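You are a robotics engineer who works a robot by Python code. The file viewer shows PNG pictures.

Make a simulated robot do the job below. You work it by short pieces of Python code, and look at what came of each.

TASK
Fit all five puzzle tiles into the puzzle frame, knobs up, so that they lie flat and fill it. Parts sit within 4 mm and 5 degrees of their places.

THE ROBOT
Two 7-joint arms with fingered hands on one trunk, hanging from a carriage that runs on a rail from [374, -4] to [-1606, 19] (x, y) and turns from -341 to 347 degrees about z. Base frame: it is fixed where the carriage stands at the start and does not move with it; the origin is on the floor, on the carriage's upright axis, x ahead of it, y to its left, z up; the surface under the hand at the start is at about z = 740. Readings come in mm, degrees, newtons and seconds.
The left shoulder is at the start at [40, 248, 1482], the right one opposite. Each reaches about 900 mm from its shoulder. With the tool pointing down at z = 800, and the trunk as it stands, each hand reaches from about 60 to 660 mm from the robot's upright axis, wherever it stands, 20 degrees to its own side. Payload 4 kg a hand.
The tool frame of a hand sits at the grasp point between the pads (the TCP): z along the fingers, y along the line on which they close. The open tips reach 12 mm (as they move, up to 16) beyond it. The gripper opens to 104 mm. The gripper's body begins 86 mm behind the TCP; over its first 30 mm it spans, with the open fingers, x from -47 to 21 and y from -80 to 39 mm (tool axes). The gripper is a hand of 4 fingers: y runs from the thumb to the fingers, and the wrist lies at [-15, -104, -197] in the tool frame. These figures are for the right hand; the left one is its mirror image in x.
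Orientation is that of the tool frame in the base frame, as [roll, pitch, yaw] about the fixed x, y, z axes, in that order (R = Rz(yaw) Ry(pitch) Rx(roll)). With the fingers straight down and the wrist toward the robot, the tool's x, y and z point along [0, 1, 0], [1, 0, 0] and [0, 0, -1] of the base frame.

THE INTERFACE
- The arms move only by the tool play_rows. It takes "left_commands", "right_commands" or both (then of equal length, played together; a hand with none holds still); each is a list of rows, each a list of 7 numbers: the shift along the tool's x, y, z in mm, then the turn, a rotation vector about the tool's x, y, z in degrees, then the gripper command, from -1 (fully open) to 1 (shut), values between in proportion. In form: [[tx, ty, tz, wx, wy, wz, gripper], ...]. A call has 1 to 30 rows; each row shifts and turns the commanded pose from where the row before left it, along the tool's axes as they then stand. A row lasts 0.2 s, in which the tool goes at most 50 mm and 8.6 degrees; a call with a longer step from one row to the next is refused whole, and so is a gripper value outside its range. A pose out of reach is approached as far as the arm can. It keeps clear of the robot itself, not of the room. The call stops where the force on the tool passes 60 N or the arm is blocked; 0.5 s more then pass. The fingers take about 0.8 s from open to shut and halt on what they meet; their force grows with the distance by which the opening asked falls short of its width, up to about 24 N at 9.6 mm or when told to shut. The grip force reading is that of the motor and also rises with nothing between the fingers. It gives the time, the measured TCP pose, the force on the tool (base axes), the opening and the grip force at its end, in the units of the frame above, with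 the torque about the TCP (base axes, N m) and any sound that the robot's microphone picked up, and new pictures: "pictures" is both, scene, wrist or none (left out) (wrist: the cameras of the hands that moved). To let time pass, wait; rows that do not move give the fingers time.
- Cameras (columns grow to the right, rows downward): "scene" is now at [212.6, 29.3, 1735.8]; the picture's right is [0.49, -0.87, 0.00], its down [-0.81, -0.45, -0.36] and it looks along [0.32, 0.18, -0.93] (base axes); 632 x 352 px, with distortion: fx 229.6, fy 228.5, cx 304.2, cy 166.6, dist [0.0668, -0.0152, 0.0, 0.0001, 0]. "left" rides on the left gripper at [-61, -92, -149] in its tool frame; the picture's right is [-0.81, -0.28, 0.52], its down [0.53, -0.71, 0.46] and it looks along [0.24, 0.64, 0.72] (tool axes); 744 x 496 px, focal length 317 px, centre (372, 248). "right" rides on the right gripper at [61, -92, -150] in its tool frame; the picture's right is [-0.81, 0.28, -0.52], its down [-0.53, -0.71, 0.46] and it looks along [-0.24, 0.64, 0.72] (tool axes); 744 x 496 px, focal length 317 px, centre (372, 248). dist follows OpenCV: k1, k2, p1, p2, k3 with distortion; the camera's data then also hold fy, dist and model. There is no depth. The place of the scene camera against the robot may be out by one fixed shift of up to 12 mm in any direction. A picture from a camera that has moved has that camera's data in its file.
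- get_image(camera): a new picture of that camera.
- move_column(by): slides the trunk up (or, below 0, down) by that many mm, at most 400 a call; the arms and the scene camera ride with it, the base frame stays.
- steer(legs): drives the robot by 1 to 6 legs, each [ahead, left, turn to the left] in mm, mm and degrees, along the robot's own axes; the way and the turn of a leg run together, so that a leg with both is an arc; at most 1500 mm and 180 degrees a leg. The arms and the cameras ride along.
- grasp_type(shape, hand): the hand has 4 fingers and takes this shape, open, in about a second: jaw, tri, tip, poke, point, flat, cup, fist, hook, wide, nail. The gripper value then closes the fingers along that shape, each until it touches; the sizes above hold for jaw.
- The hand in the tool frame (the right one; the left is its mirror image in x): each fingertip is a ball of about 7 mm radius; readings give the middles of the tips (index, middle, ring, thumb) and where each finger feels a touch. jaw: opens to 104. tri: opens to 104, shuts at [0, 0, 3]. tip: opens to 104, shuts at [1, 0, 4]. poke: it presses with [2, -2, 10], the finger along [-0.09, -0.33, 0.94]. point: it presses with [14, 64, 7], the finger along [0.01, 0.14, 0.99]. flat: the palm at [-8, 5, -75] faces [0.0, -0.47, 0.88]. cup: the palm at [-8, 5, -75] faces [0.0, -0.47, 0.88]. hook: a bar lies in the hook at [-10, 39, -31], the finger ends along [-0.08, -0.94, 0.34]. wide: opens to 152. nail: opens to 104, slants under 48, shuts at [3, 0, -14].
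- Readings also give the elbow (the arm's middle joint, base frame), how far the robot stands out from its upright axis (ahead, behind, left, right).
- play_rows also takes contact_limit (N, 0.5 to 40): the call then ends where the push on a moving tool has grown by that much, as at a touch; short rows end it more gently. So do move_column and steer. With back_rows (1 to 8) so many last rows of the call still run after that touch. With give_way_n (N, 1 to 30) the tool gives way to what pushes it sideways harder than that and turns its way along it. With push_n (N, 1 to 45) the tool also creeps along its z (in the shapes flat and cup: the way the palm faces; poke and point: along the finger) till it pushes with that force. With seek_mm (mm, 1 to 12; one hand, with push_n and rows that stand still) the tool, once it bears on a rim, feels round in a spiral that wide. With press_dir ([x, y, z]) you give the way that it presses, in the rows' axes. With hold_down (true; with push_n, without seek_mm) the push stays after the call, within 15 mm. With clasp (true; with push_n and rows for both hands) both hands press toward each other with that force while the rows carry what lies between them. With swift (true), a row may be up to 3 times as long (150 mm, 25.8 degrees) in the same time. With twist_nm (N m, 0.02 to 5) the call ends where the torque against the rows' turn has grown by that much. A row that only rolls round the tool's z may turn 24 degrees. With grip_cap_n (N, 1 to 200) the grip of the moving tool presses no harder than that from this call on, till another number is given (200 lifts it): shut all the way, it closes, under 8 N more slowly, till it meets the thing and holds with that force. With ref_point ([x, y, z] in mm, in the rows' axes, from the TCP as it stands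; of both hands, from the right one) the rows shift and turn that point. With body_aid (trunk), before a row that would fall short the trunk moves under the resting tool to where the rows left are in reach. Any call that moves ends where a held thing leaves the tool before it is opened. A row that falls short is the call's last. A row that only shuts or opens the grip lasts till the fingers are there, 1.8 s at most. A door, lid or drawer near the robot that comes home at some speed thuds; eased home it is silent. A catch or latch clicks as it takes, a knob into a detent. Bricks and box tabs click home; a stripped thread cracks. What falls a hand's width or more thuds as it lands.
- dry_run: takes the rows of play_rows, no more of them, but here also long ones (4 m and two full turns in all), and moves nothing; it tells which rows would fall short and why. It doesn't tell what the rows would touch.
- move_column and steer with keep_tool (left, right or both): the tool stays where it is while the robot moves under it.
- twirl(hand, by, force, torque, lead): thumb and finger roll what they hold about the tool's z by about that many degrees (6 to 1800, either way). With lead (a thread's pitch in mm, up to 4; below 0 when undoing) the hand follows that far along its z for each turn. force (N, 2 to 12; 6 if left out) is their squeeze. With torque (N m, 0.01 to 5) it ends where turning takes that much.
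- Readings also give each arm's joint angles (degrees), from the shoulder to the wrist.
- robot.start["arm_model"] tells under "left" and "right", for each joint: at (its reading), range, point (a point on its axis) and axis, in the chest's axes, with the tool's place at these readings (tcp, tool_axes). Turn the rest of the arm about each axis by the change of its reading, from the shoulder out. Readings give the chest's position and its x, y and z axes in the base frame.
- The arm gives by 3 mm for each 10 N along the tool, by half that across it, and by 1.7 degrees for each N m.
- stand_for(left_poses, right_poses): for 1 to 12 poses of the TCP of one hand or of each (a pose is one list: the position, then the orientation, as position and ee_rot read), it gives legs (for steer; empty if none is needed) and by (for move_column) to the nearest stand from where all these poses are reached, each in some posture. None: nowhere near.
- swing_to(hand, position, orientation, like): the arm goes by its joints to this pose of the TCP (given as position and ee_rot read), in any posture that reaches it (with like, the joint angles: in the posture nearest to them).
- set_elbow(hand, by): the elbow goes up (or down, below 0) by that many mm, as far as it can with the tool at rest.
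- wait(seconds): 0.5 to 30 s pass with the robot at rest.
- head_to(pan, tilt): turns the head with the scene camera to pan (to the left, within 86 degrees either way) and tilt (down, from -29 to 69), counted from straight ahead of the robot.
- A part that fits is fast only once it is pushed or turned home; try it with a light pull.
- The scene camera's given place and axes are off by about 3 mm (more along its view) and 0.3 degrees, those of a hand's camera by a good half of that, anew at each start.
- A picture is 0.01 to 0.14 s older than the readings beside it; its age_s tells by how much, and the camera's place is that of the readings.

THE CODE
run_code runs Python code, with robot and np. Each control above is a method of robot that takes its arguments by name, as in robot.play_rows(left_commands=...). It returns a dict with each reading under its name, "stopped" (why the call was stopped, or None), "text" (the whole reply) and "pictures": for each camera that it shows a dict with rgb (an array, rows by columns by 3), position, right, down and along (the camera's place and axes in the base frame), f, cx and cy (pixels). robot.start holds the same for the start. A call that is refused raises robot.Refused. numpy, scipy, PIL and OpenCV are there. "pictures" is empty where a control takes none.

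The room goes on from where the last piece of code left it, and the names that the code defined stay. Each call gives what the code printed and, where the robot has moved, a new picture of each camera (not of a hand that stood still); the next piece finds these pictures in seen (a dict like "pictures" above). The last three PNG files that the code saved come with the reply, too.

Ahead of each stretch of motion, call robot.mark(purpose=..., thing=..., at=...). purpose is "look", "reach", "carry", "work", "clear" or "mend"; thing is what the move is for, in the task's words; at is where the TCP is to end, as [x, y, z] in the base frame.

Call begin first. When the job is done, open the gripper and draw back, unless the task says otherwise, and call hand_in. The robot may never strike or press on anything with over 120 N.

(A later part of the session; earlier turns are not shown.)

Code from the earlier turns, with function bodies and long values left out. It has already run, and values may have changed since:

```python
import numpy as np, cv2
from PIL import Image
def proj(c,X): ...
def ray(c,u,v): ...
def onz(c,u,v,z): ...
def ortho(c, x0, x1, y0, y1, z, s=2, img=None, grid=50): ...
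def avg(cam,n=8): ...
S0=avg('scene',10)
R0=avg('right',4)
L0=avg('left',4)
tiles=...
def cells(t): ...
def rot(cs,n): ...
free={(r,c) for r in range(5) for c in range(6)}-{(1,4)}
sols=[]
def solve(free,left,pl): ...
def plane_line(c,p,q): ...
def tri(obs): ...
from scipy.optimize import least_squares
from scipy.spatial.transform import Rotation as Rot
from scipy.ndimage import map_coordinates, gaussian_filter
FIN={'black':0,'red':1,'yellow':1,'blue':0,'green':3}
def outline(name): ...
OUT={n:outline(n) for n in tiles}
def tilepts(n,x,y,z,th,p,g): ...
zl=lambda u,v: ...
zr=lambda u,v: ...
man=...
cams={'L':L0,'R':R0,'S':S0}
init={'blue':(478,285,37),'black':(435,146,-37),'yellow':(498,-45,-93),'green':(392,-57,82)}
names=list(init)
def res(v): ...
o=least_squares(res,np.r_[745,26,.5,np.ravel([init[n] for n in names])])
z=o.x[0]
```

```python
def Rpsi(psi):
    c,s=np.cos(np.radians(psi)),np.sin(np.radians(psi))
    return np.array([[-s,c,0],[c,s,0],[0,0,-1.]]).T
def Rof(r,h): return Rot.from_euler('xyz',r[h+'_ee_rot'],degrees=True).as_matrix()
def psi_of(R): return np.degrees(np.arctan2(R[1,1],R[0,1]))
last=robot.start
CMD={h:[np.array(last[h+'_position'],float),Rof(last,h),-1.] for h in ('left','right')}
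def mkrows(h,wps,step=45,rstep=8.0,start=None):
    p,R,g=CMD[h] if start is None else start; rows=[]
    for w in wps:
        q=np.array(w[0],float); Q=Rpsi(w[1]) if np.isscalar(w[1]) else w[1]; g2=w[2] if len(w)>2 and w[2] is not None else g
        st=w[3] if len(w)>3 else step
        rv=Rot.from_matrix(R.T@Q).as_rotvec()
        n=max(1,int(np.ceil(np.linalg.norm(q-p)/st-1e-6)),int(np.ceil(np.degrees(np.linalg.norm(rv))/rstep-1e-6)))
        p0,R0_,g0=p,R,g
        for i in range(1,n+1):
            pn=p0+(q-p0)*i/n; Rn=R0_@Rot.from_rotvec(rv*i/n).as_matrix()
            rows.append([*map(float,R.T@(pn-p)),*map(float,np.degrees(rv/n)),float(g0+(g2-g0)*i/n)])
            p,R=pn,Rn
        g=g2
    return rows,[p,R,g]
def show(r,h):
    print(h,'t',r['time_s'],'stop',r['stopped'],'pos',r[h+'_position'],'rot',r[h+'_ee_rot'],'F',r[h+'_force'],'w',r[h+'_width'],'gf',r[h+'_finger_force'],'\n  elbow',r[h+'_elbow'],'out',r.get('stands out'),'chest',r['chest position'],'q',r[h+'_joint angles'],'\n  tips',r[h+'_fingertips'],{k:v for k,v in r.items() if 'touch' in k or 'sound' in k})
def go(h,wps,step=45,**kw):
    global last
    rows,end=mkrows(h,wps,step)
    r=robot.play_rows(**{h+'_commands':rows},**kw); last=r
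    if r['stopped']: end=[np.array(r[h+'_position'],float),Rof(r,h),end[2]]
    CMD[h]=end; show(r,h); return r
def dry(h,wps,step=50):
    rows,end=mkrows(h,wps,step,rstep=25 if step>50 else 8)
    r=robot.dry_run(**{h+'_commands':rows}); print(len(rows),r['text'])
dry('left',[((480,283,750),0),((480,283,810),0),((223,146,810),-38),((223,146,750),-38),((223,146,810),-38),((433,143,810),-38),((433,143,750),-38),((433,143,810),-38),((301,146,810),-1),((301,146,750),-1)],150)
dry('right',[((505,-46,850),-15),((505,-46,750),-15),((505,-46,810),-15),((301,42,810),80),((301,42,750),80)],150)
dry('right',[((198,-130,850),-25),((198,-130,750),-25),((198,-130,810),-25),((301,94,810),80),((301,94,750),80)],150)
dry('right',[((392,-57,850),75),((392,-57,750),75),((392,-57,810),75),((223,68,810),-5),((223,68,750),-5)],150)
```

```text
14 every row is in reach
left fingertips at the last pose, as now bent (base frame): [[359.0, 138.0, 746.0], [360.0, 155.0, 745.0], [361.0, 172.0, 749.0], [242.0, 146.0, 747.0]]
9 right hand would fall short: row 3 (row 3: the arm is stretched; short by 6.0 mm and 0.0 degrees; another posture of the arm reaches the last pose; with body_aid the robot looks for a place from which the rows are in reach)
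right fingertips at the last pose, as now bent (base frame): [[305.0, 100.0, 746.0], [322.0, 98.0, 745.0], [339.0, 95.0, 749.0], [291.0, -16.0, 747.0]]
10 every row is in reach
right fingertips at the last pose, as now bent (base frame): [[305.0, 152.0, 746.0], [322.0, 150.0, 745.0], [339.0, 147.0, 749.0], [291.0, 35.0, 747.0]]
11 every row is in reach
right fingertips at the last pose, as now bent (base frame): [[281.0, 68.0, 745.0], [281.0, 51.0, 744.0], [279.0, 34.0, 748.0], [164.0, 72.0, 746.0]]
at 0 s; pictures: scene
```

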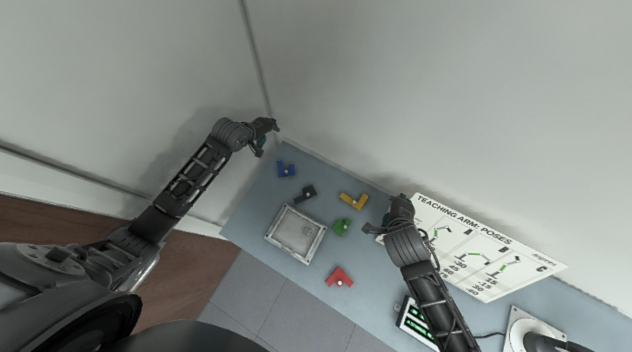

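```python
robot.mark(purpose='reach',thing='blue puzzle tile',at=[480,283,752])
r=robot.set_elbow(hand='left',by=-18); show(r,'left')
r=robot.grasp_type(shape='tri',hand='left'); show(r,'left')
CMD['left']=[np.array(r['left_position'],float),Rof(r,'left'),-1.]
if r['left_elbow'][1]<350:
    r=go('left',[((478,283,860),0,0.0)]); print(r['text'])
```

```text
left t 0.9 stop None pos [483.6, 338.2, 991.8] rot [179.9, -0.1, 90.0] F [0.5, -0.3, 0.2] w 103.8 gf 0.0 
  elbow [27.0, 326.7, 1165.5] out [560.0, 94.0, 394.0, 485.0] chest [0.4, -1.2, 1481.4] q [-7.6, 13.2, 6.9, 104.9, 16.3, -61.6, -3.5] 
  tips [[-6.2, 58.0, 3.2], [11.2, 58.8, 4.5], [28.1, 59.7, -0.4], [0.9, -59.2, 2.1]] {}
left t 1.8 stop None pos [483.8, 337.7, 991.8] rot [179.9, -0.1, 90.0] F [-1.2, -0.6, -0.3] w 101.7 gf 0.0 
  elbow [27.0, 326.7, 1165.5] out [560.0, 94.0, 394.0, 486.0] chest [0.4, -1.3, 1481.4] q [-7.6, 13.3, 6.9, 105.0, 16.2, -61.6, -3.4] 
  tips [[-9.2, 57.9, 2.9], [9.1, 57.9, 3.7], [24.7, -7.9, -50.7], [0.9, -59.2, 2.1]] {}
left t 3.3 stop None pos [479.4, 280.8, 858.1] rot [179.9, -0.1, 90.0] F [0.6, 0.4, 0.1] w 54.2 gf 6.5 
  elbow [38.3, 312.5, 1165.2] out [547.0, 94.0, 373.0, 485.0] chest [0.4, -1.2, 1482.1] q [-5.7, 12.1, -5.2, 83.8, 8.1, -40.3, 5.9] 
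  tips [[-8.8, 34.3, 5.0], [8.8, 34.3, 4.0], [24.6, -7.4, -55.1], [0.1, -33.8, 3.2]] {}
time_s: 3.3
left_position: [479.4, 280.8, 858.1]
left_ee_rot: [179.9, -0.1, 90.0]
left_force: [0.6, 0.4, 0.1]
left_wrist_torque: [0.04, -0.01, 0.0]
left_width: 54.2
left_finger_force: 6.5
left_shape: tri
left_fingertips: [[-8.8, 34.3, 5.0], [8.8, 34.3, 4.0], [24.6, -7.4, -55.1], [0.1, -33.8, 3.2]]
left_joint angles: [-5.7, 12.1, -5.2, 83.8, 8.1, -40.3, 5.9]
left_elbow: [38.3, 312.5, 1165.2]
right_position: [441.1, -128.0, 999.8]
right_ee_rot: [-179.9, 0.0, 90.0]
right_force: [-1.0, 0.2, -0.8]
right_wrist_torque: [0.0, -0.03, 0.01]
right_width: 103.6
right_finger_force: 0.0
right_shape: jaw
right_fingertips: [[6.2, 58.4, 3.1], [-11.8, 59.2, 3.0], [-28.0, 58.5, 0.0], [0.6, -59.0, 2.5]]
right_joint angles: [8.1, 33.0, -46.3, 113.0, -1.2, -70.2, 54.9]
right_elbow: [99.2, -406.4, 1200.8]
left joints allow a turn about the tool's z of: [130.0, -30.0]
trunk travel left (down, up): [-604.0, 159.0]
robot x, y, heading: [0.2, 0.9, -0.1]
stands out: [547.0, 94.0, 373.0, 485.0]
chest position: [0.4, -1.2, 1482.1]
chest axes: [[1.0, 0.0, 0.0], [0.0, 1.0, 0.0001], [0.0, -0.0001, 1.0]]
head pan, tilt: [29.1, 68.8]
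at 3 s; pictures: scene, left
```

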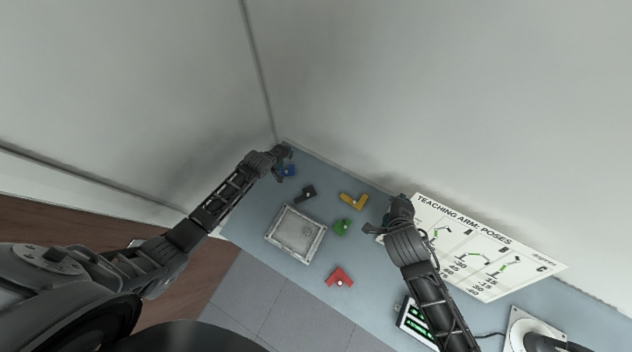

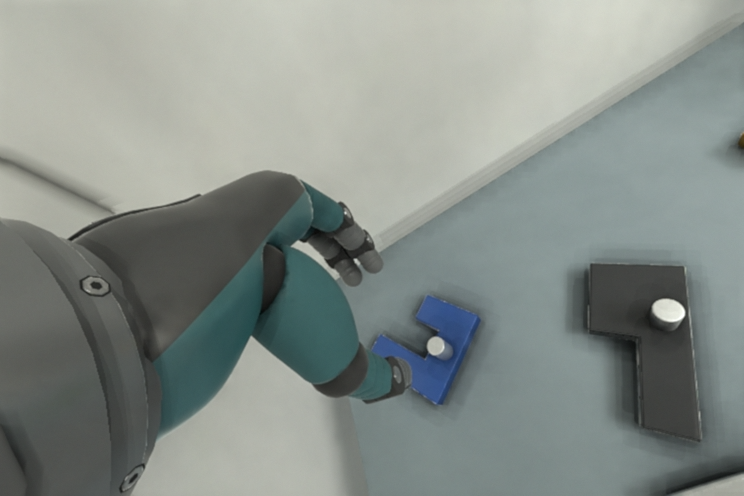

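```python
L1=avg('left',4)
def crop(c,u0,v0,u1,v1,s,polys=(),name='l.png',gain=1.0,pts=()):
    im=cv2.resize(np.clip(c['rgbf'][v0:v1,u0:u1]*gain,0,255).astype(np.uint8),None,fx=s,fy=s,interpolation=cv2.INTER_CUBIC)
    for P_,col in polys:
        uv=(proj(c,P_)-[u0,v0])*s-.5
        cv2.polylines(im,[np.round(uv*16).astype(np.int32)],True,col,1,cv2.LINE_AA,4)
    for q,col in pts:
        uv=(np.array(q)-[u0,v0])*s-.5; cv2.circle(im,tuple(np.round(uv*16).astype(int).tolist()),24,col,-1,cv2.LINE_AA,4)
    Image.fromarray(im).save(name)
crop(L1,340,240,744,496,4,gain=1.3)
```

```text
at 3 s; pictures: l.png
```

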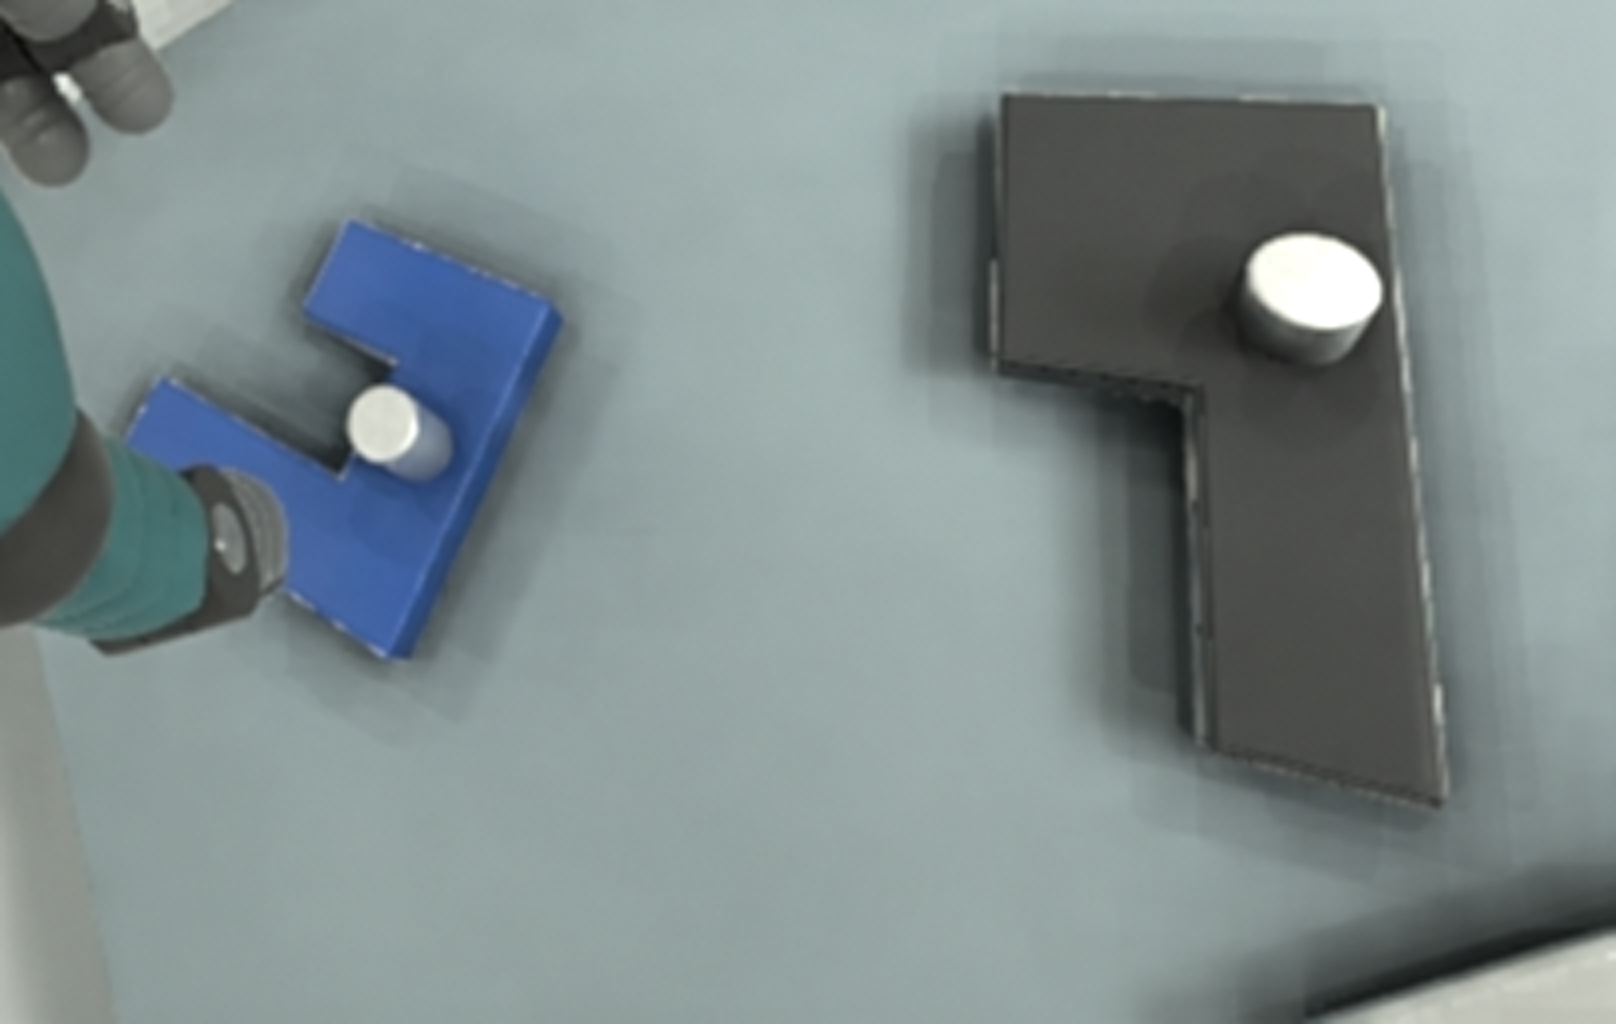

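```python
def Z(u0,v0,s): return lambda u,v:(u0+(u+.5)/s,v0+(v+.5)/s)
z1=Z(340,240,4)
man2={('blue','L'):man[('blue','L')],('black','L'):man[('black','L')],
('blue','L1'):[z1(*q) for q in [(351,219),(550,302),(388,657),(163,378),(342,476),(398,362),(302,309)]],
('black','L1'):[z1(*q) for q in [(1000,93),(1384,104),(1447,800),(1208,745),(1197,388),(997,362)]]}
kn={('blue','L'):zl(531,461),('black','L'):zl(1272,373),('blue','L1'):z1(383,424),('black','L1'):z1(1313,281)}
cams['L1']=L1
def res(v):
    z,p,g,h=v[:4]; r=[]
    for (n,c),pts in man2.items():
        i=names.index(n); x,y,th=v[4+3*i:7+3*i]; uv=proj(cams[c],tilepts(n,x,y,z,th,p,g))
        for q in pts:
            d=uv-np.array(q); r+=list(d[np.argmin((d**2).sum(1))])
        r+=list(proj(cams[c],[x,y,z+h])-kn[(n,c)])
    return np.array(r)
o=least_squares(res,np.r_[745,26,.5,20,np.ravel([init[n] for n in names[:2]])])
print(np.round(o.x[:4],2),np.round(o.x[4:].reshape(-1,3),1),np.round(res(o.x),1))
print(tri([(L0,kn[('blue','L')]),(L1,kn[('blue','L1')])]),tri([(L0,kn[('black','L')]),(L1,kn[('black','L1')])]))
print(onz(L1,*z1(348,424),760),onz(L1,*z1(418,424),760), onz(L1,*z1(562,320),735))
print(L1['position'],L0['position'])
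```

```text
[7.4773e+02 2.5910e+01 7.0000e-01 2.0160e+01] [[478.4 281.6  37.4]
 [432.8 145.2 -37.2]] [-0.4 -1.2 -0.2 -2.  -0.6 -2.1  0.8 -0.5  1.  -1.7  0.4  0.2  1.  -2.4
 -0.  -0.9  0.2 -1.3 -0.5 -1.7  0.5 -1.8  1.  -1.7 -0.1 -3.  -1.5 -1.9
  0.1 -3.   0.7 -2.4 -0.6  1.1  0.   1.4  0.   0.8 -0.2  0.1 -0.3  1.8
 -0.2  0.9 -0.3  2.3 -0.1  1.   0.8  1.3 -1.   1.6  0.2  2.8 -0.2  0.9
 -0.6  1.1  0.1  1.   0.2  2. ]
(array([478.62152831, 282.05590666, 766.53938223]), [array([-0.08, -1.02]), array([-0.03,  1.38])]) (array([430.80644657, 149.69080895, 779.87017472]), [array([ 1.15, -1.5 ]), array([-1.66,  2.25])])
[485.39063073 289.99406794 760.        ] [478.75006915 276.67117092 760.        ] [493.28187198 244.12233143 735.        ]
[ 387.7  220.4 1008.4] [ 391.3  277.9 1140.9]
at 3 s; pictures: none, as the robot has not moved
```

```python
def adj(c,d,df=0,k1=0):
    c=dict(c); M=np.stack([c['right'],c['down'],c['along']],1)
    c['position']=c['position']+M@np.array(d[:3]); M=M@Rot.from_rotvec(np.radians(d[3:6])).as_matrix()
    c['right'],c['down'],c['along']=M.T; c['f']=c['f']*(1+df)
    if k1: c['dist']=[k1,0,0,0,0]
    return c
def res(v,mode):
    z,p,g,h=v[:4]; r=[]; e=v[10:]
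    if mode=='mount': cs={k:adj(cams[k],e[:6]) for k in ('L','L1')}; pri=e[:6]/[3,3,3,3,3,3]
    if mode=='f': cs={k:adj(cams[k],np.zeros(6),e[0],e[1]) for k in ('L','L1')}; pri=e*.1
    if mode=='pos': cs={'L':L0,'L1':dict(L1,position=L1['position']+e[:3])}; pri=e/5
    if mode=='rot': cs={'L':L0,'L1':adj(L1,np.r_[0,0,0,e[:3]])}; pri=e/2
    for (n,c),pts in man2.items():
        i=names.index(n); x,y,th=v[4+3*i:7+3*i]; uv=proj(cs[c],tilepts(n,x,y,z,th,p,g))
        for q in pts:
            d=uv-np.array(q); r+=list(d[np.argmin((d**2).sum(1))])
        r+=list(proj(cs[c],[x,y,z+h])-kn[(n,c)])
    return np.r_[np.array(r)/.4,pri]
for mode in ('mount','f','pos','rot'):
    o=least_squares(res,np.r_[745,26,.5,20,np.ravel([init[n] for n in names[:2]]),np.zeros(6)],args=(mode,))
    print(mode,np.round(o.x,2).tolist(),np.sqrt(np.mean(o.fun[:-6]**2))*.4)
for c in (L0,L1): print(c['right'],c['down'],c['along'])
```

```text
mount [747.29, 26.03, 0.7, 19.91, 477.77, 281.27, 39.17, 436.64, 143.0, -35.36, -0.11, -0.09, -0.0, -0.72, -0.45, -1.74] 0.630197309324414
f [737.49, 26.52, 0.58, 20.5, 485.16, 284.34, 37.36, 437.57, 144.75, -36.71, 0.03, -0.0, 0.0, 0.0, 0.0, 0.0] 1.1547958165372727
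pos [747.65, 25.91, 0.72, 19.96, 477.14, 282.7, 37.24, 431.47, 146.42, -37.18, -1.93, 1.75, -0.65, 0.0, 0.0, 0.0] 0.6028722926822828
rot [748.32, 25.83, 0.72, 20.16, 477.1, 282.68, 37.15, 431.3, 146.74, -37.19, -0.41, -0.04, 0.44, 0.0, 0.0, 0.0] 0.5931366024573481
[-0.2751 -0.8097 -0.5182] [-0.7132  0.5334 -0.4548] [ 0.6447  0.2445 -0.7243]
[-0.2733 -0.8113 -0.5168] [-0.7142  0.5311 -0.4561] [ 0.6444  0.2444 -0.7245]
at 3 s; pictures: none, as the robot has not moved
```

```python
r=go('left',[((477,282.5,792),0,0.35)])
L2=avg('left',4)
crop(L2,280,180,600,440,4,gain=1.2,polys=[(tilepts('blue',478.4,281.6,747.5,37.4,25.9,.7),(255,255,0))])
```

```text
left t 4.3 stop None pos [476.6, 280.7, 789.3] rot [179.9, -0.1, 90.0] F [-0.5, -0.1, 0.6] w 36.2 gf 3.1 
  elbow [63.2, 311.3, 1165.4] out [538.0, 94.0, 376.0, 485.0] chest [0.4, -1.3, 1482.1] q [-0.6, 12.6, -10.4, 66.9, 7.4, -27.9, 9.3] 
  tips [[-8.7, 23.8, 3.6], [9.2, 23.6, 3.0], [24.9, -7.1, -55.9], [-1.9, -22.5, 3.0]] {}
at 4 s; pictures: scene, left, l.png
```

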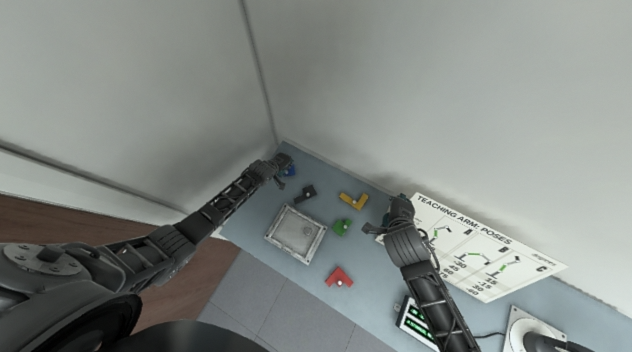

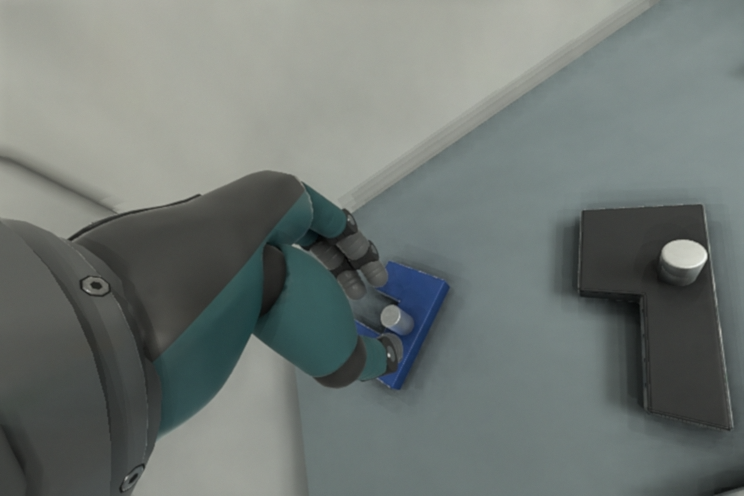

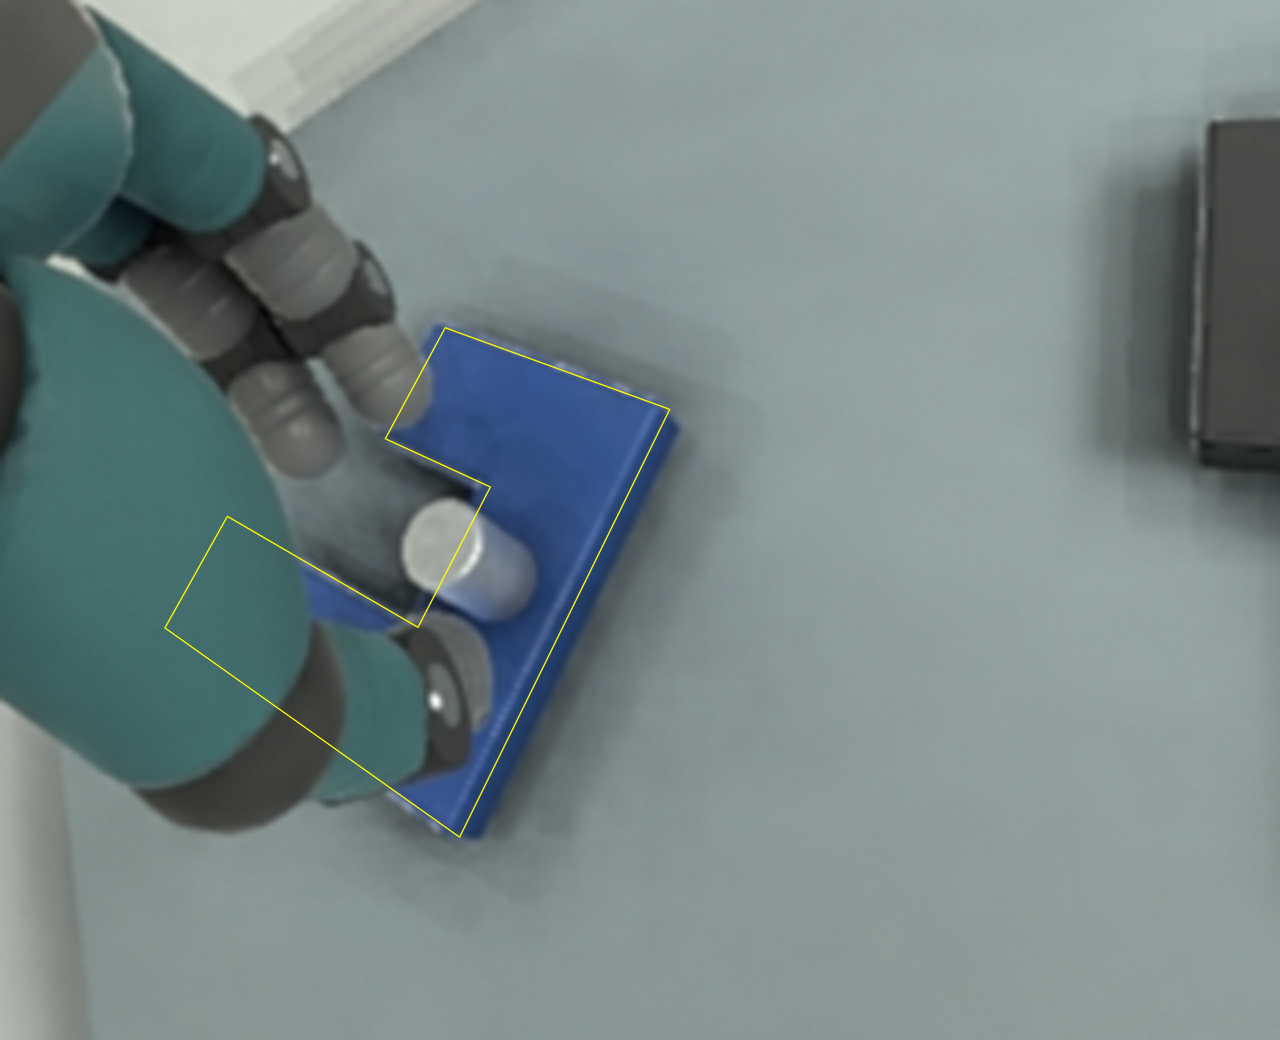

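```python
def circ(x,y,z,r,n=24):
    a=np.linspace(0,2*np.pi,n,endpoint=False); return np.stack([x+r*np.cos(a),y+r*np.sin(a),np.full(n,z)],1)
def tips_uv(c,r,h):
    R=Rof(r,h); return [proj(c,np.array(r[h+'_position'])+R@np.array(t)) for t in r[h+'_fingertips']]
L2['r']=r
crop(L2,540,180,744,450,4,gain=1.4,name='r.png')
z2=Z(280,180,4)
print(tips_uv(L2,r,'left'), z2(386,383),z2(297,432))
print(onz(L2,*z2(441,546),767.5))
```

```text
[array([381.37458346, 271.25029409]), array([357.99217321, 285.52973074]), array([275.57634562, 308.40850321]), array([395.82998974, 343.20317169])] (376.625, 275.875) (354.375, 288.125)
[479.93920097 283.40758669 767.5       ]
at 4 s; pictures: r.png
```

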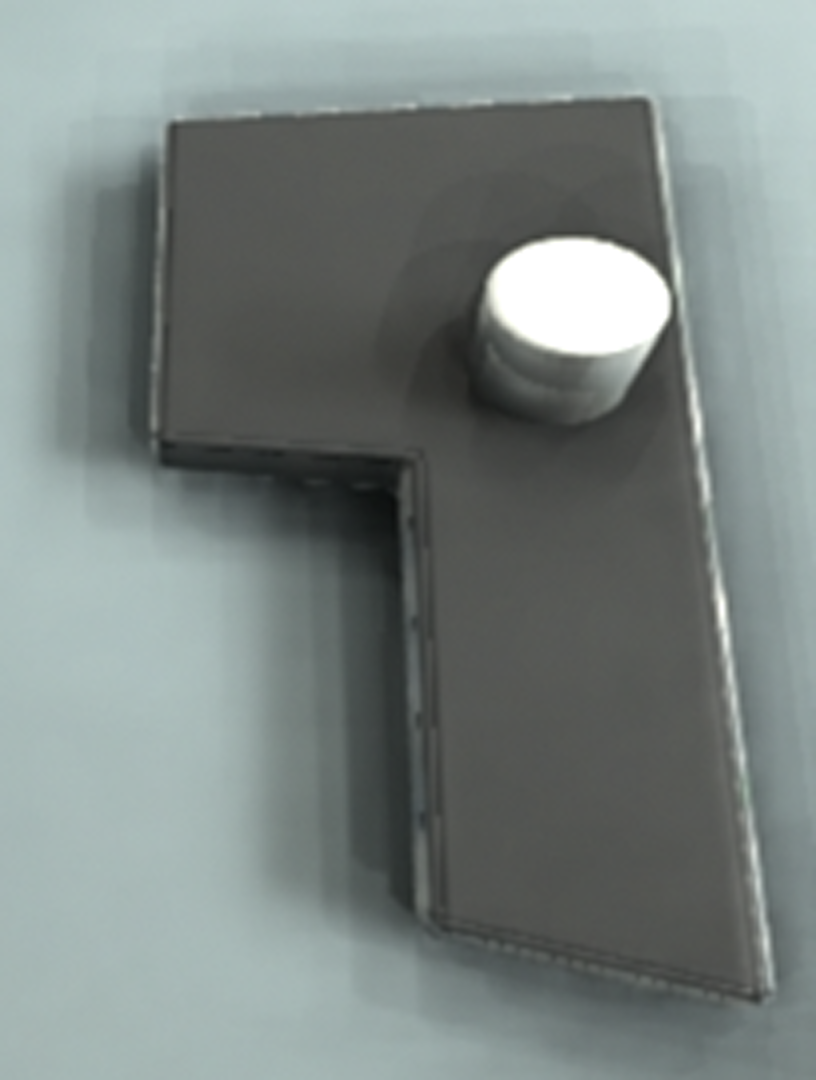

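```python
def samp(img,uv):
    return np.stack([map_coordinates(img[...,k],[uv[...,1]-.5,uv[...,0]-.5],order=1,mode='nearest') for k in range(3)],-1)
def find_edges(c,A,B,n,rng=3.5,mask=None,sign=0,ends=.1):
    # returns list of (t, uv) for 3D segment A-B
    if 'sm' not in c: c['sm']=gaussian_filter(np.sqrt(c['rgbf']),(0.7,0.7,0))
    ts=np.linspace(ends,1-ends,n); P_=A+(B-A)*ts[:,None]; uv=proj(c,P_)
    d=proj(c,B)-proj(c,A); d/=np.linalg.norm(d); nr=np.array([-d[1],d[0]])
    ss=np.arange(-rng,rng+.01,.125); out=[]
    H,W=c['rgb'].shape[:2]
    for t,q in zip(ts,uv):
        if not(4<q[0]<W-4 and 4<q[1]<H-4): continue
        if mask is not None and mask[int(q[1]),int(q[0])]: continue
        prof=0
        for k in (-1.5,0,1.5):
            pts=q+ss[:,None]*nr+k*d; prof=prof+samp(c['sm'],pts+.75*nr)-samp(c['sm'],pts-.75*nr)
        m=np.linalg.norm(prof,axis=1)/3 if not sign else sign*prof.sum(1)/3/1.73
        i=np.argmax(m)
        if 0<i<len(ss)-1 and m[i]>.35: out.append((t,q+ss[i]*nr))
    return out
def ldist(c,A,B,uvs):
    a,b=proj(c,A),proj(c,B); d=(b-a)/np.linalg.norm(b-a); return (uvs-a)@np.array([-d[1],d[0]])
def polymask(polys,grow=4):
    m=np.zeros((496,744),np.uint8)
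    for p in polys: cv2.fillPoly(m,[np.round(np.array(p)).astype(np.int32)],1)
    return cv2.dilate(m,np.ones((2*grow+1,2*grow+1),np.uint8)) if grow else m
def knobmask(c,x,y,z):
    uv=proj(c,np.r_[circ(x,y,z,7.5),circ(x,y,z+20,7.5)]).astype(np.float32)
    return cv2.convexHull(uv)[:,0]
def tile_obs(c,n,x,y,z,th,p,g,t,mask=None,rng=3.5):
    T=tilepts(n,x,y,z,th,p,g); m=polymask([knobmask(c,x,y,z)],3)
    if mask is not None: m=m|mask
    top=polymask([proj(c,T)],0); top=cv2.erode(top,np.ones((5,5),np.uint8))
    obs=[]
    for i in range(len(T)):
        A,B=T[i],T[(i+1)%len(T)]; e=(B-A)/np.linalg.norm(B-A); nr=np.array([e[1],-e[0],0])
        low=(c['position']-A)@nr>0; dz=np.array([0,0,-t if low else 0])
        es=find_edges(c,A+dz,B+dz,int(np.linalg.norm(B-A)/2.5),rng,m|top if low else m)
        if es: obs.append((i,low,np.array([q for _,q in es])))
    return obs
def tile_res(c,n,obs,x,y,z,th,p,g,t):
    T=tilepts(n,x,y,z,th,p,g); r=[]
    for i,low,uv in obs:
        dz=np.array([0,0,-t if low else 0]); r.append(ldist(c,T[i]+dz,T[(i+1)%len(T)]+dz,uv))
    return np.concatenate(r)
hm={'L':None,'L1':polymask([[(340,320),(412,355),(414,390),(340,410)]]),'L2':polymask([[(280,180),(358,210),(390,275),(365,300),(403,338),(400,372),(350,390),(280,380)]])}
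cams['L2']=L2
views=['L','L1','L2']
v=np.r_[747.5,25.9,.7,8,20,478.4,281.6,37.4,432.8,145.2,-37.2,np.zeros(9),np.zeros(3)]
v[11:14]=[1,-1,0]; v[14:17]=[-1,1,0]; v[17:20]=[-1,-1,0]
z3=Z(540,180,4)
kn[('blue','L2')]=z2(441,546); kn[('black','L2')]=z3(579,295)
def vc(v,k): 
    j=views.index(k); c=adj(cams[k],np.r_[0,0,0,v[20:23]]); c['position']=c['position']+v[11+3*j:14+3*j]; return c
for it in range(4):
    O={}
    for k in views:
        for i,n in enumerate(['blue','black']):
            x,y,th=v[5+3*i:8+3*i]; O[(n,k)]=tile_obs(vc(v,k),n,x,y,v[0],th,v[1],v[2],v[3],hm[k],4 if it<2 else 2.5)
    def res(v):
        r=[]
        for (n,k),obs in O.items():
            i=['blue','black'].index(n); x,y,th=v[5+3*i:8+3*i]; c=vc(v,k)
            r.append(tile_res(c,n,obs,x,y,v[0],th,v[1],v[2],v[3])/.6); r.append((proj(c,[x,y,v[0]+v[4]])-kn[(n,k)])/.3)
        return np.r_[np.concatenate(r),v[11:20]/1.,v[20:23]/.2]
    o=least_squares(res,v,loss='soft_l1'); v=o.x
print(np.round(v,2).tolist(),np.median(abs(o.fun))*.6)
c=vc(v,'L2')
crop(c,330,190,744,440,4,gain=1.3,polys=[(tilepts(n,v[5+3*i],v[6+3*i],v[0]-d,v[7+3*i],v[1],v[2]),(255,255,0)) for i,n in enumerate(['blue','black']) for d in (0,v[3])],pts=[(q,(255,0,0)) for n in ('blue','black') for _,_,uv in O[(n,'L2')] for q in uv])
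```

```text
[747.72, 25.87, 0.53, 9.64, 21.45, 475.89, 282.53, 37.33, 431.39, 146.59, -36.86, 2.38, -0.71, 0.09, -0.15, 1.21, 0.07, -1.22, -0.19, -0.16, -0.52, 0.22, -0.01] 0.23922535940536604
at 4 s; pictures: l.png
```

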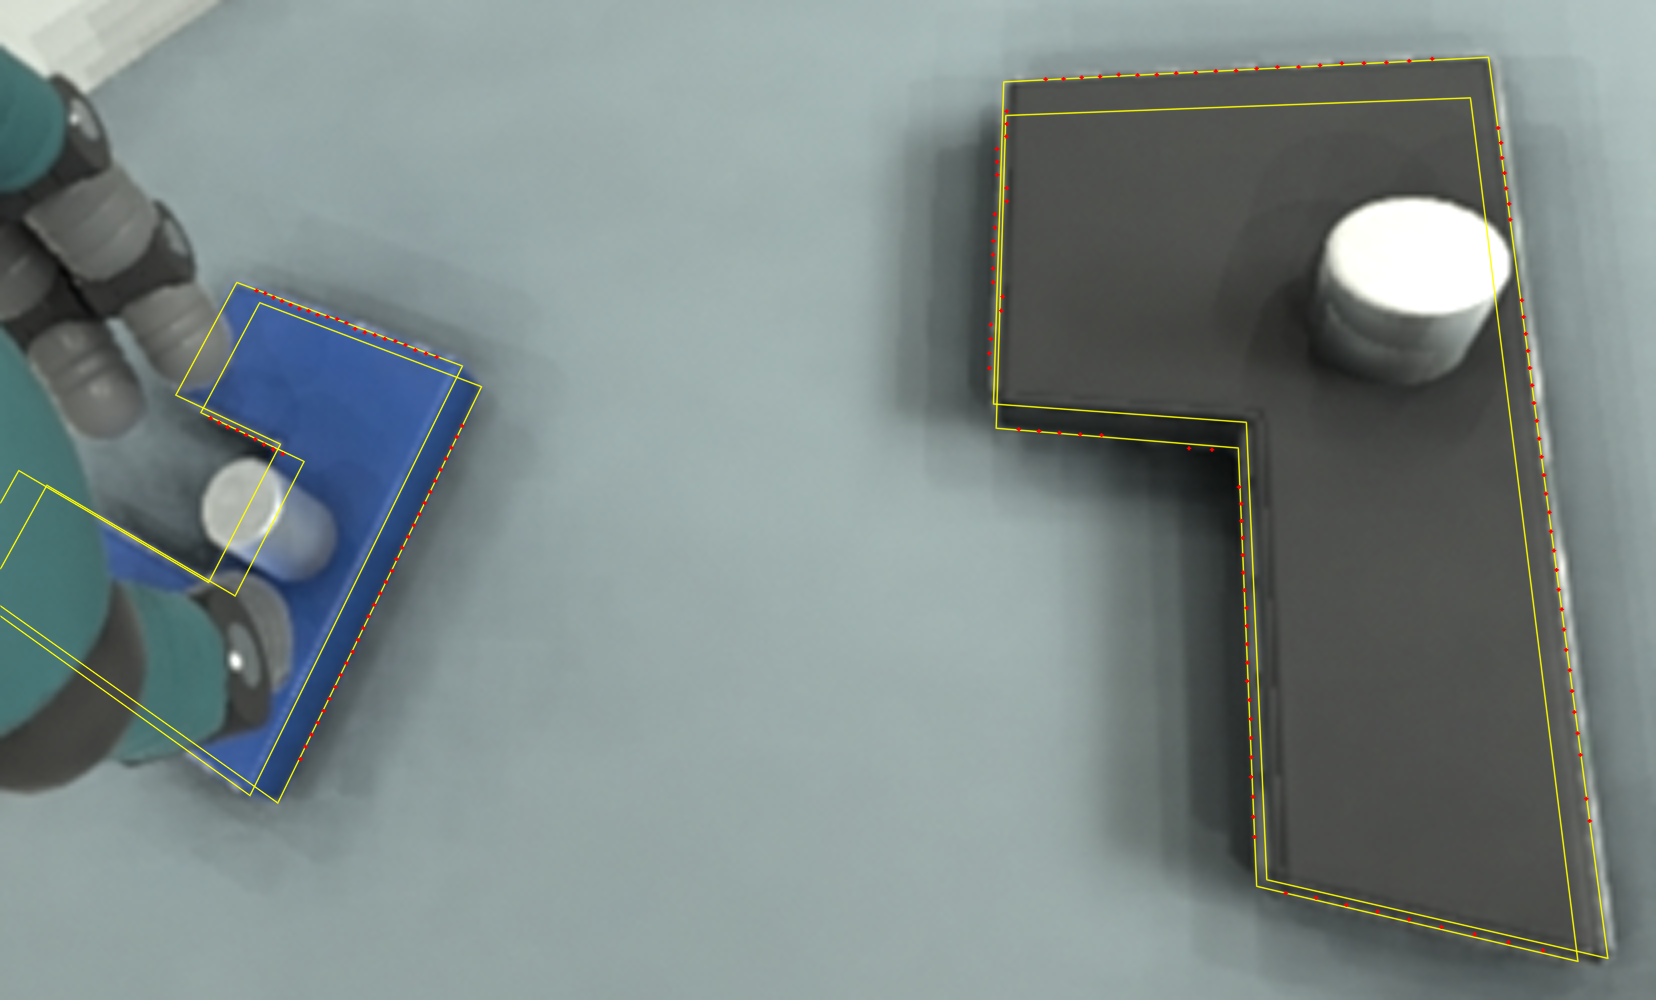

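```python
def camM(c): return np.stack([c['right'],c['down'],c['along']],1)
TOFF={'left':np.array([-2.3,2.6,0])}
def real_tcp(cnom,cadj,r,h):
    return cadj['position']+camM(cadj)@(camM(cnom).T@(np.array(r[h+'_position'])-cnom['position'])+TOFF[h])
t=real_tcp(L2,c,r,'left'); print(t, np.array([v[5],v[6],v[0]])-t)
```

```text
[472.56625028 283.99489551 788.26129729] [  3.3242598   -1.46803959 -40.54317778]
at 4 s; pictures: none, as the robot has not moved
```

```python
def rel(h,d): return CMD[h][0]+np.array(d,float)
r=go('left',[(rel('left',(1.8,-1.5,-25)),0,0.42,13)])
p=CMD['left'][0]
rows=[[0,0,0,0,0,0,1.0]]
r=robot.play_rows(left_commands=rows,grip_cap_n=14); CMD['left'][2]=1.0; show(r,'left'); print(r['text'])
L3=avg('left',4); L3['r']=r
crop(L3,280,180,600,440,4,gain=1.2)
```

```text
left t 5.2 stop None pos [478.6, 279.5, 764.6] rot [179.9, -0.1, 90.0] F [0.4, -0.3, 0.5] w 27.8 gf 0.1 
  elbow [82.8, 307.0, 1163.2] out [539.0, 94.0, 370.0, 485.0] chest [0.4, -1.3, 1482.1] q [2.8, 11.5, -11.2, 58.7, 7.8, -23.1, 8.6] 
  tips [[-8.0, 21.7, 4.3], [8.9, 22.5, 3.9], [25.1, -6.6, -55.2], [0.3, -22.7, 4.2]] {}
left t 6.5 stop None pos [479.2, 279.7, 764.2] rot [179.9, -0.1, 90.0] F [-0.1, 0.6, 0.3] w 4.3 gf 9.8 
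  elbow [84.8, 305.8, 1165.3] out [527.0, 94.0, 369.0, 485.0] chest [0.3, -1.3, 1482.1] q [2.7, 11.5, -11.2, 58.7, 7.7, -23.1, 8.6] 
  tips [[-9.5, 10.5, 4.8], [9.8, 6.6, 3.4], [25.2, -6.7, -56.9], [-0.3, -11.5, 2.5]] {'left_touch': [[-6.1, 6.3, 5.1], [4.2, 3.8, 3.6], None, [-1.3, -5.1, 3.0]]}
time_s: 6.5
left_position: [479.2, 279.7, 764.2]
left_ee_rot: [179.9, -0.1, 90.0]
left_force: [-0.1, 0.6, 0.3]
left_mean force: [-0.05, -0.15, -0.02]
left_wrist_torque: [0.0, -0.01, 0.01]
left_width: 4.3
left_finger_force: 9.8
left_shape: tri
left_fingertips: [[-9.5, 10.5, 4.8], [9.8, 6.6, 3.4], [25.2, -6.7, -56.9], [-0.3, -11.5, 2.5]]
left_touch: [[-6.1, 6.3, 5.1], [4.2, 3.8, 3.6], -, [-1.3, -5.1, 3.0]]
left_joint angles: [2.7, 11.5, -11.2, 58.7, 7.7, -23.1, 8.6]
left_elbow: [84.8, 305.8, 1165.3]
right_position: [441.0, -128.2, 999.8]
right_ee_rot: [-179.9, 0.0, 90.0]
right_force: [0.9, -0.3, -0.5]
right_mean force: [0.07, 0.37, -0.24]
right_wrist_torque: [0.03, 0.0, -0.04]
right_width: 103.6
right_finger_force: 0.1
right_shape: jaw
right_fingertips: [[6.2, 58.4, 3.1], [-11.8, 59.2, 3.0], [-28.0, 58.5, 0.0], [0.6, -59.0, 2.5]]
right_joint angles: [8.1, 33.0, -46.3, 113.0, -1.2, -70.2, 54.9]
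right_elbow: [99.2, -406.4, 1200.8]
left joints allow a turn about the tool's z of: [20.0, -30.0]
trunk travel left (down, up): [-604.0, 159.0]
robot x, y, heading: [0.2, 0.9, -0.1]
stands out: [527.0, 94.0, 369.0, 485.0]
chest position: [0.3, -1.3, 1482.1]
chest axes: [[1.0, 0.0, -0.0001], [0.0, 1.0, 0.0], [0.0001, 0.0, 1.0]]
head pan, tilt: [29.1, 68.8]
at 7 s; pictures: scene, left, l.png
```

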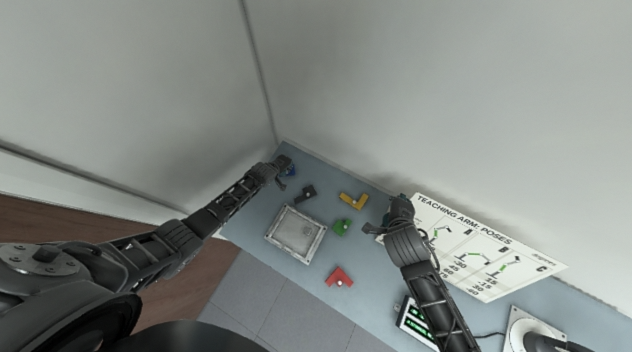

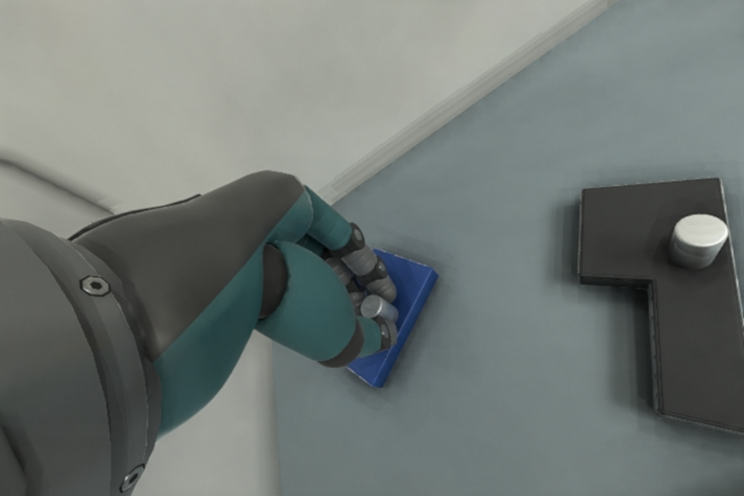

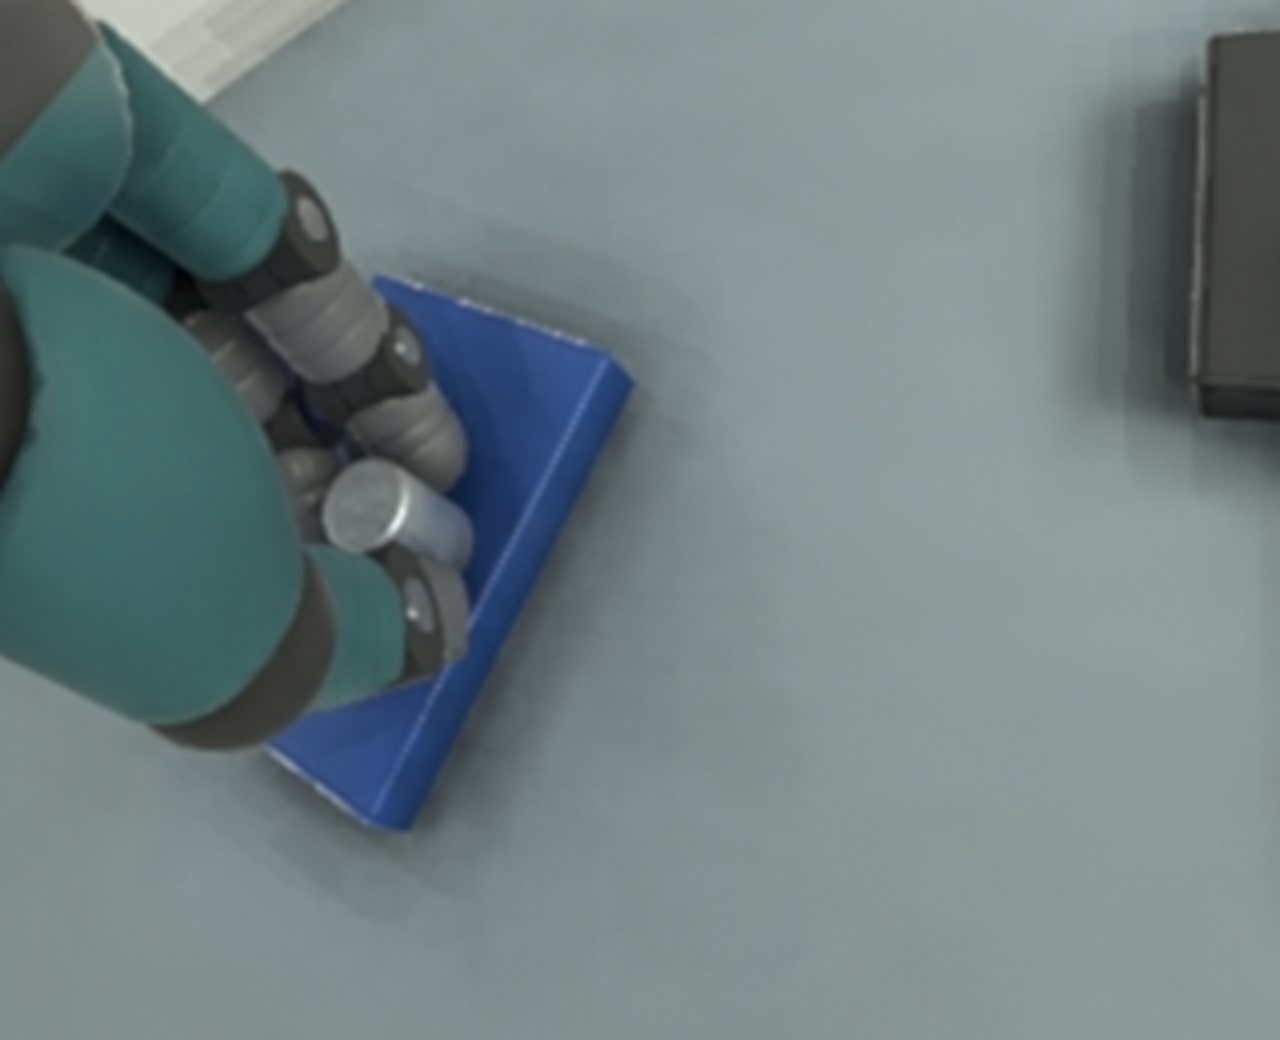

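```python
PIT,GAP,THK,KH,KR=25.87,0.53,9.6,21.4,7.0
def Rt(q): return Rot.from_rotvec(np.radians([q[3],q[4],0])).as_matrix()@Rot.from_euler('z',q[5],degrees=True).as_matrix()
def T3(q,Pl): return np.asarray(Pl)@Rt(q).T+q[:3]
def loc(n,dz=0,g=None): return tilepts(n,0,0,dz,0,PIT,GAP if g is None else g)
def tile_obs6(c,n,q,mask=None,rng=3.5,knob=True):
    T=T3(q,loc(n)); Bm=T3(q,loc(n,-THK))
    km=cv2.convexHull(proj(c,T3(q,np.r_[circ(0,0,0,7.5),circ(0,0,KH,7.5)])).astype(np.float32))[:,0]
    m=polymask([km],3)
    if mask is not None: m=m|mask
    top=cv2.erode(polymask([proj(c,T)],0),np.ones((3,3),np.uint8)); obs=[]; L_=loc(n)
    for i in range(len(T)):
        j=(i+1)%len(T); e=(T[j]-T[i]); ln=np.linalg.norm(e); nr=np.cross(e/ln,Rt(q)[:,2])
        low=(c['position']-T[i])@nr>0; W=Bm if low else T; dz=np.array([0,0,-THK if low else 0])
        es=find_edges(c,W[i],W[j],int(ln/2),rng,m|top if low else m,ends=2/ln)
        if es: obs.append((L_[i]+dz,L_[j]+dz,np.array([u for _,u in es])))
    return obs
def seg_res(c,obs,q): return np.concatenate([ldist(c,T3(q,A),T3(q,B),uv) for A,B,uv in obs])
def fit_tile(c,n,q0,mask=None,kuv=None,sig=(50,50,50,5,5,20),pts=(),rngs=(5,4,2.5,2.5),quiet=False):
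    q=np.array(q0,float); q0=q.copy()
    def ex(q):
        r=[]
        if kuv is not None: r+=list((proj(c,T3(q,[0,0,KH]))-kuv)/.15)
        for Pl,uv in pts: r+=list((proj(c,T3(q,Pl))-uv)/.3)
        return np.array(r)
    for rng in rngs:
        obs=tile_obs6(c,n,q,mask,rng)
        o=least_squares(lambda q:np.r_[seg_res(c,obs,q)/.5,ex(q),(q-q0)/sig],q,loss='soft_l1'); q=o.x
    cov=np.linalg.inv(o.jac.T@o.jac)
    if not quiet: print(n,np.round(q,2),'sd',np.round(np.sqrt(np.diag(cov)),2),'med',np.round(np.median(abs(seg_res(c,obs,q))),2),'ex',np.round(ex(q)*.15,2))
    return q,obs
def tpolys(n,q,col=(255,255,0)): return [(T3(q,loc(n)),col),(T3(q,loc(n,-THK)),col),(T3(q,circ(0,0,KH,KR)),col)]
def opts(obs): return [(u,(255,0,0)) for _,_,uv in obs for u in uv]
HM={'left':polymask([[(0,150),(300,165),(322,195),(360,222),(368,250),(385,262),(398,292),(398,346),(360,362),(335,368),(255,335),(150,496),(0,496)]],3)}
c3=adj(L3,np.r_[0,0,0,v[20:23]])
qk,ok=fit_tile(c3,'black',[432.6,146.8,747.7,0,0,-36.9],None,sig=(50,50,50,.01,.01,20))
qb,ob=fit_tile(c3,'blue',[479,283,747.7,0,0,37.3],HM['left'],kuv=z2(366,505),rngs=(7,5,3,2.5))
crop(c3,300,200,500,420,6,gain=1.3,polys=tpolys('blue',qb),pts=opts(ob))
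```

```text
black [432.8  146.35 747.91  -0.     0.   -37.02] sd [0.04 0.06 0.13 0.01 0.01 0.05] med 0.14 ex []
blue [482.29 285.74 746.75   8.79  -9.35  37.85] sd [0.26 0.17 0.48 0.32 0.33 0.23] med 0.55 ex [-0.04 -0.12]
at 7 s; pictures: l.png
```

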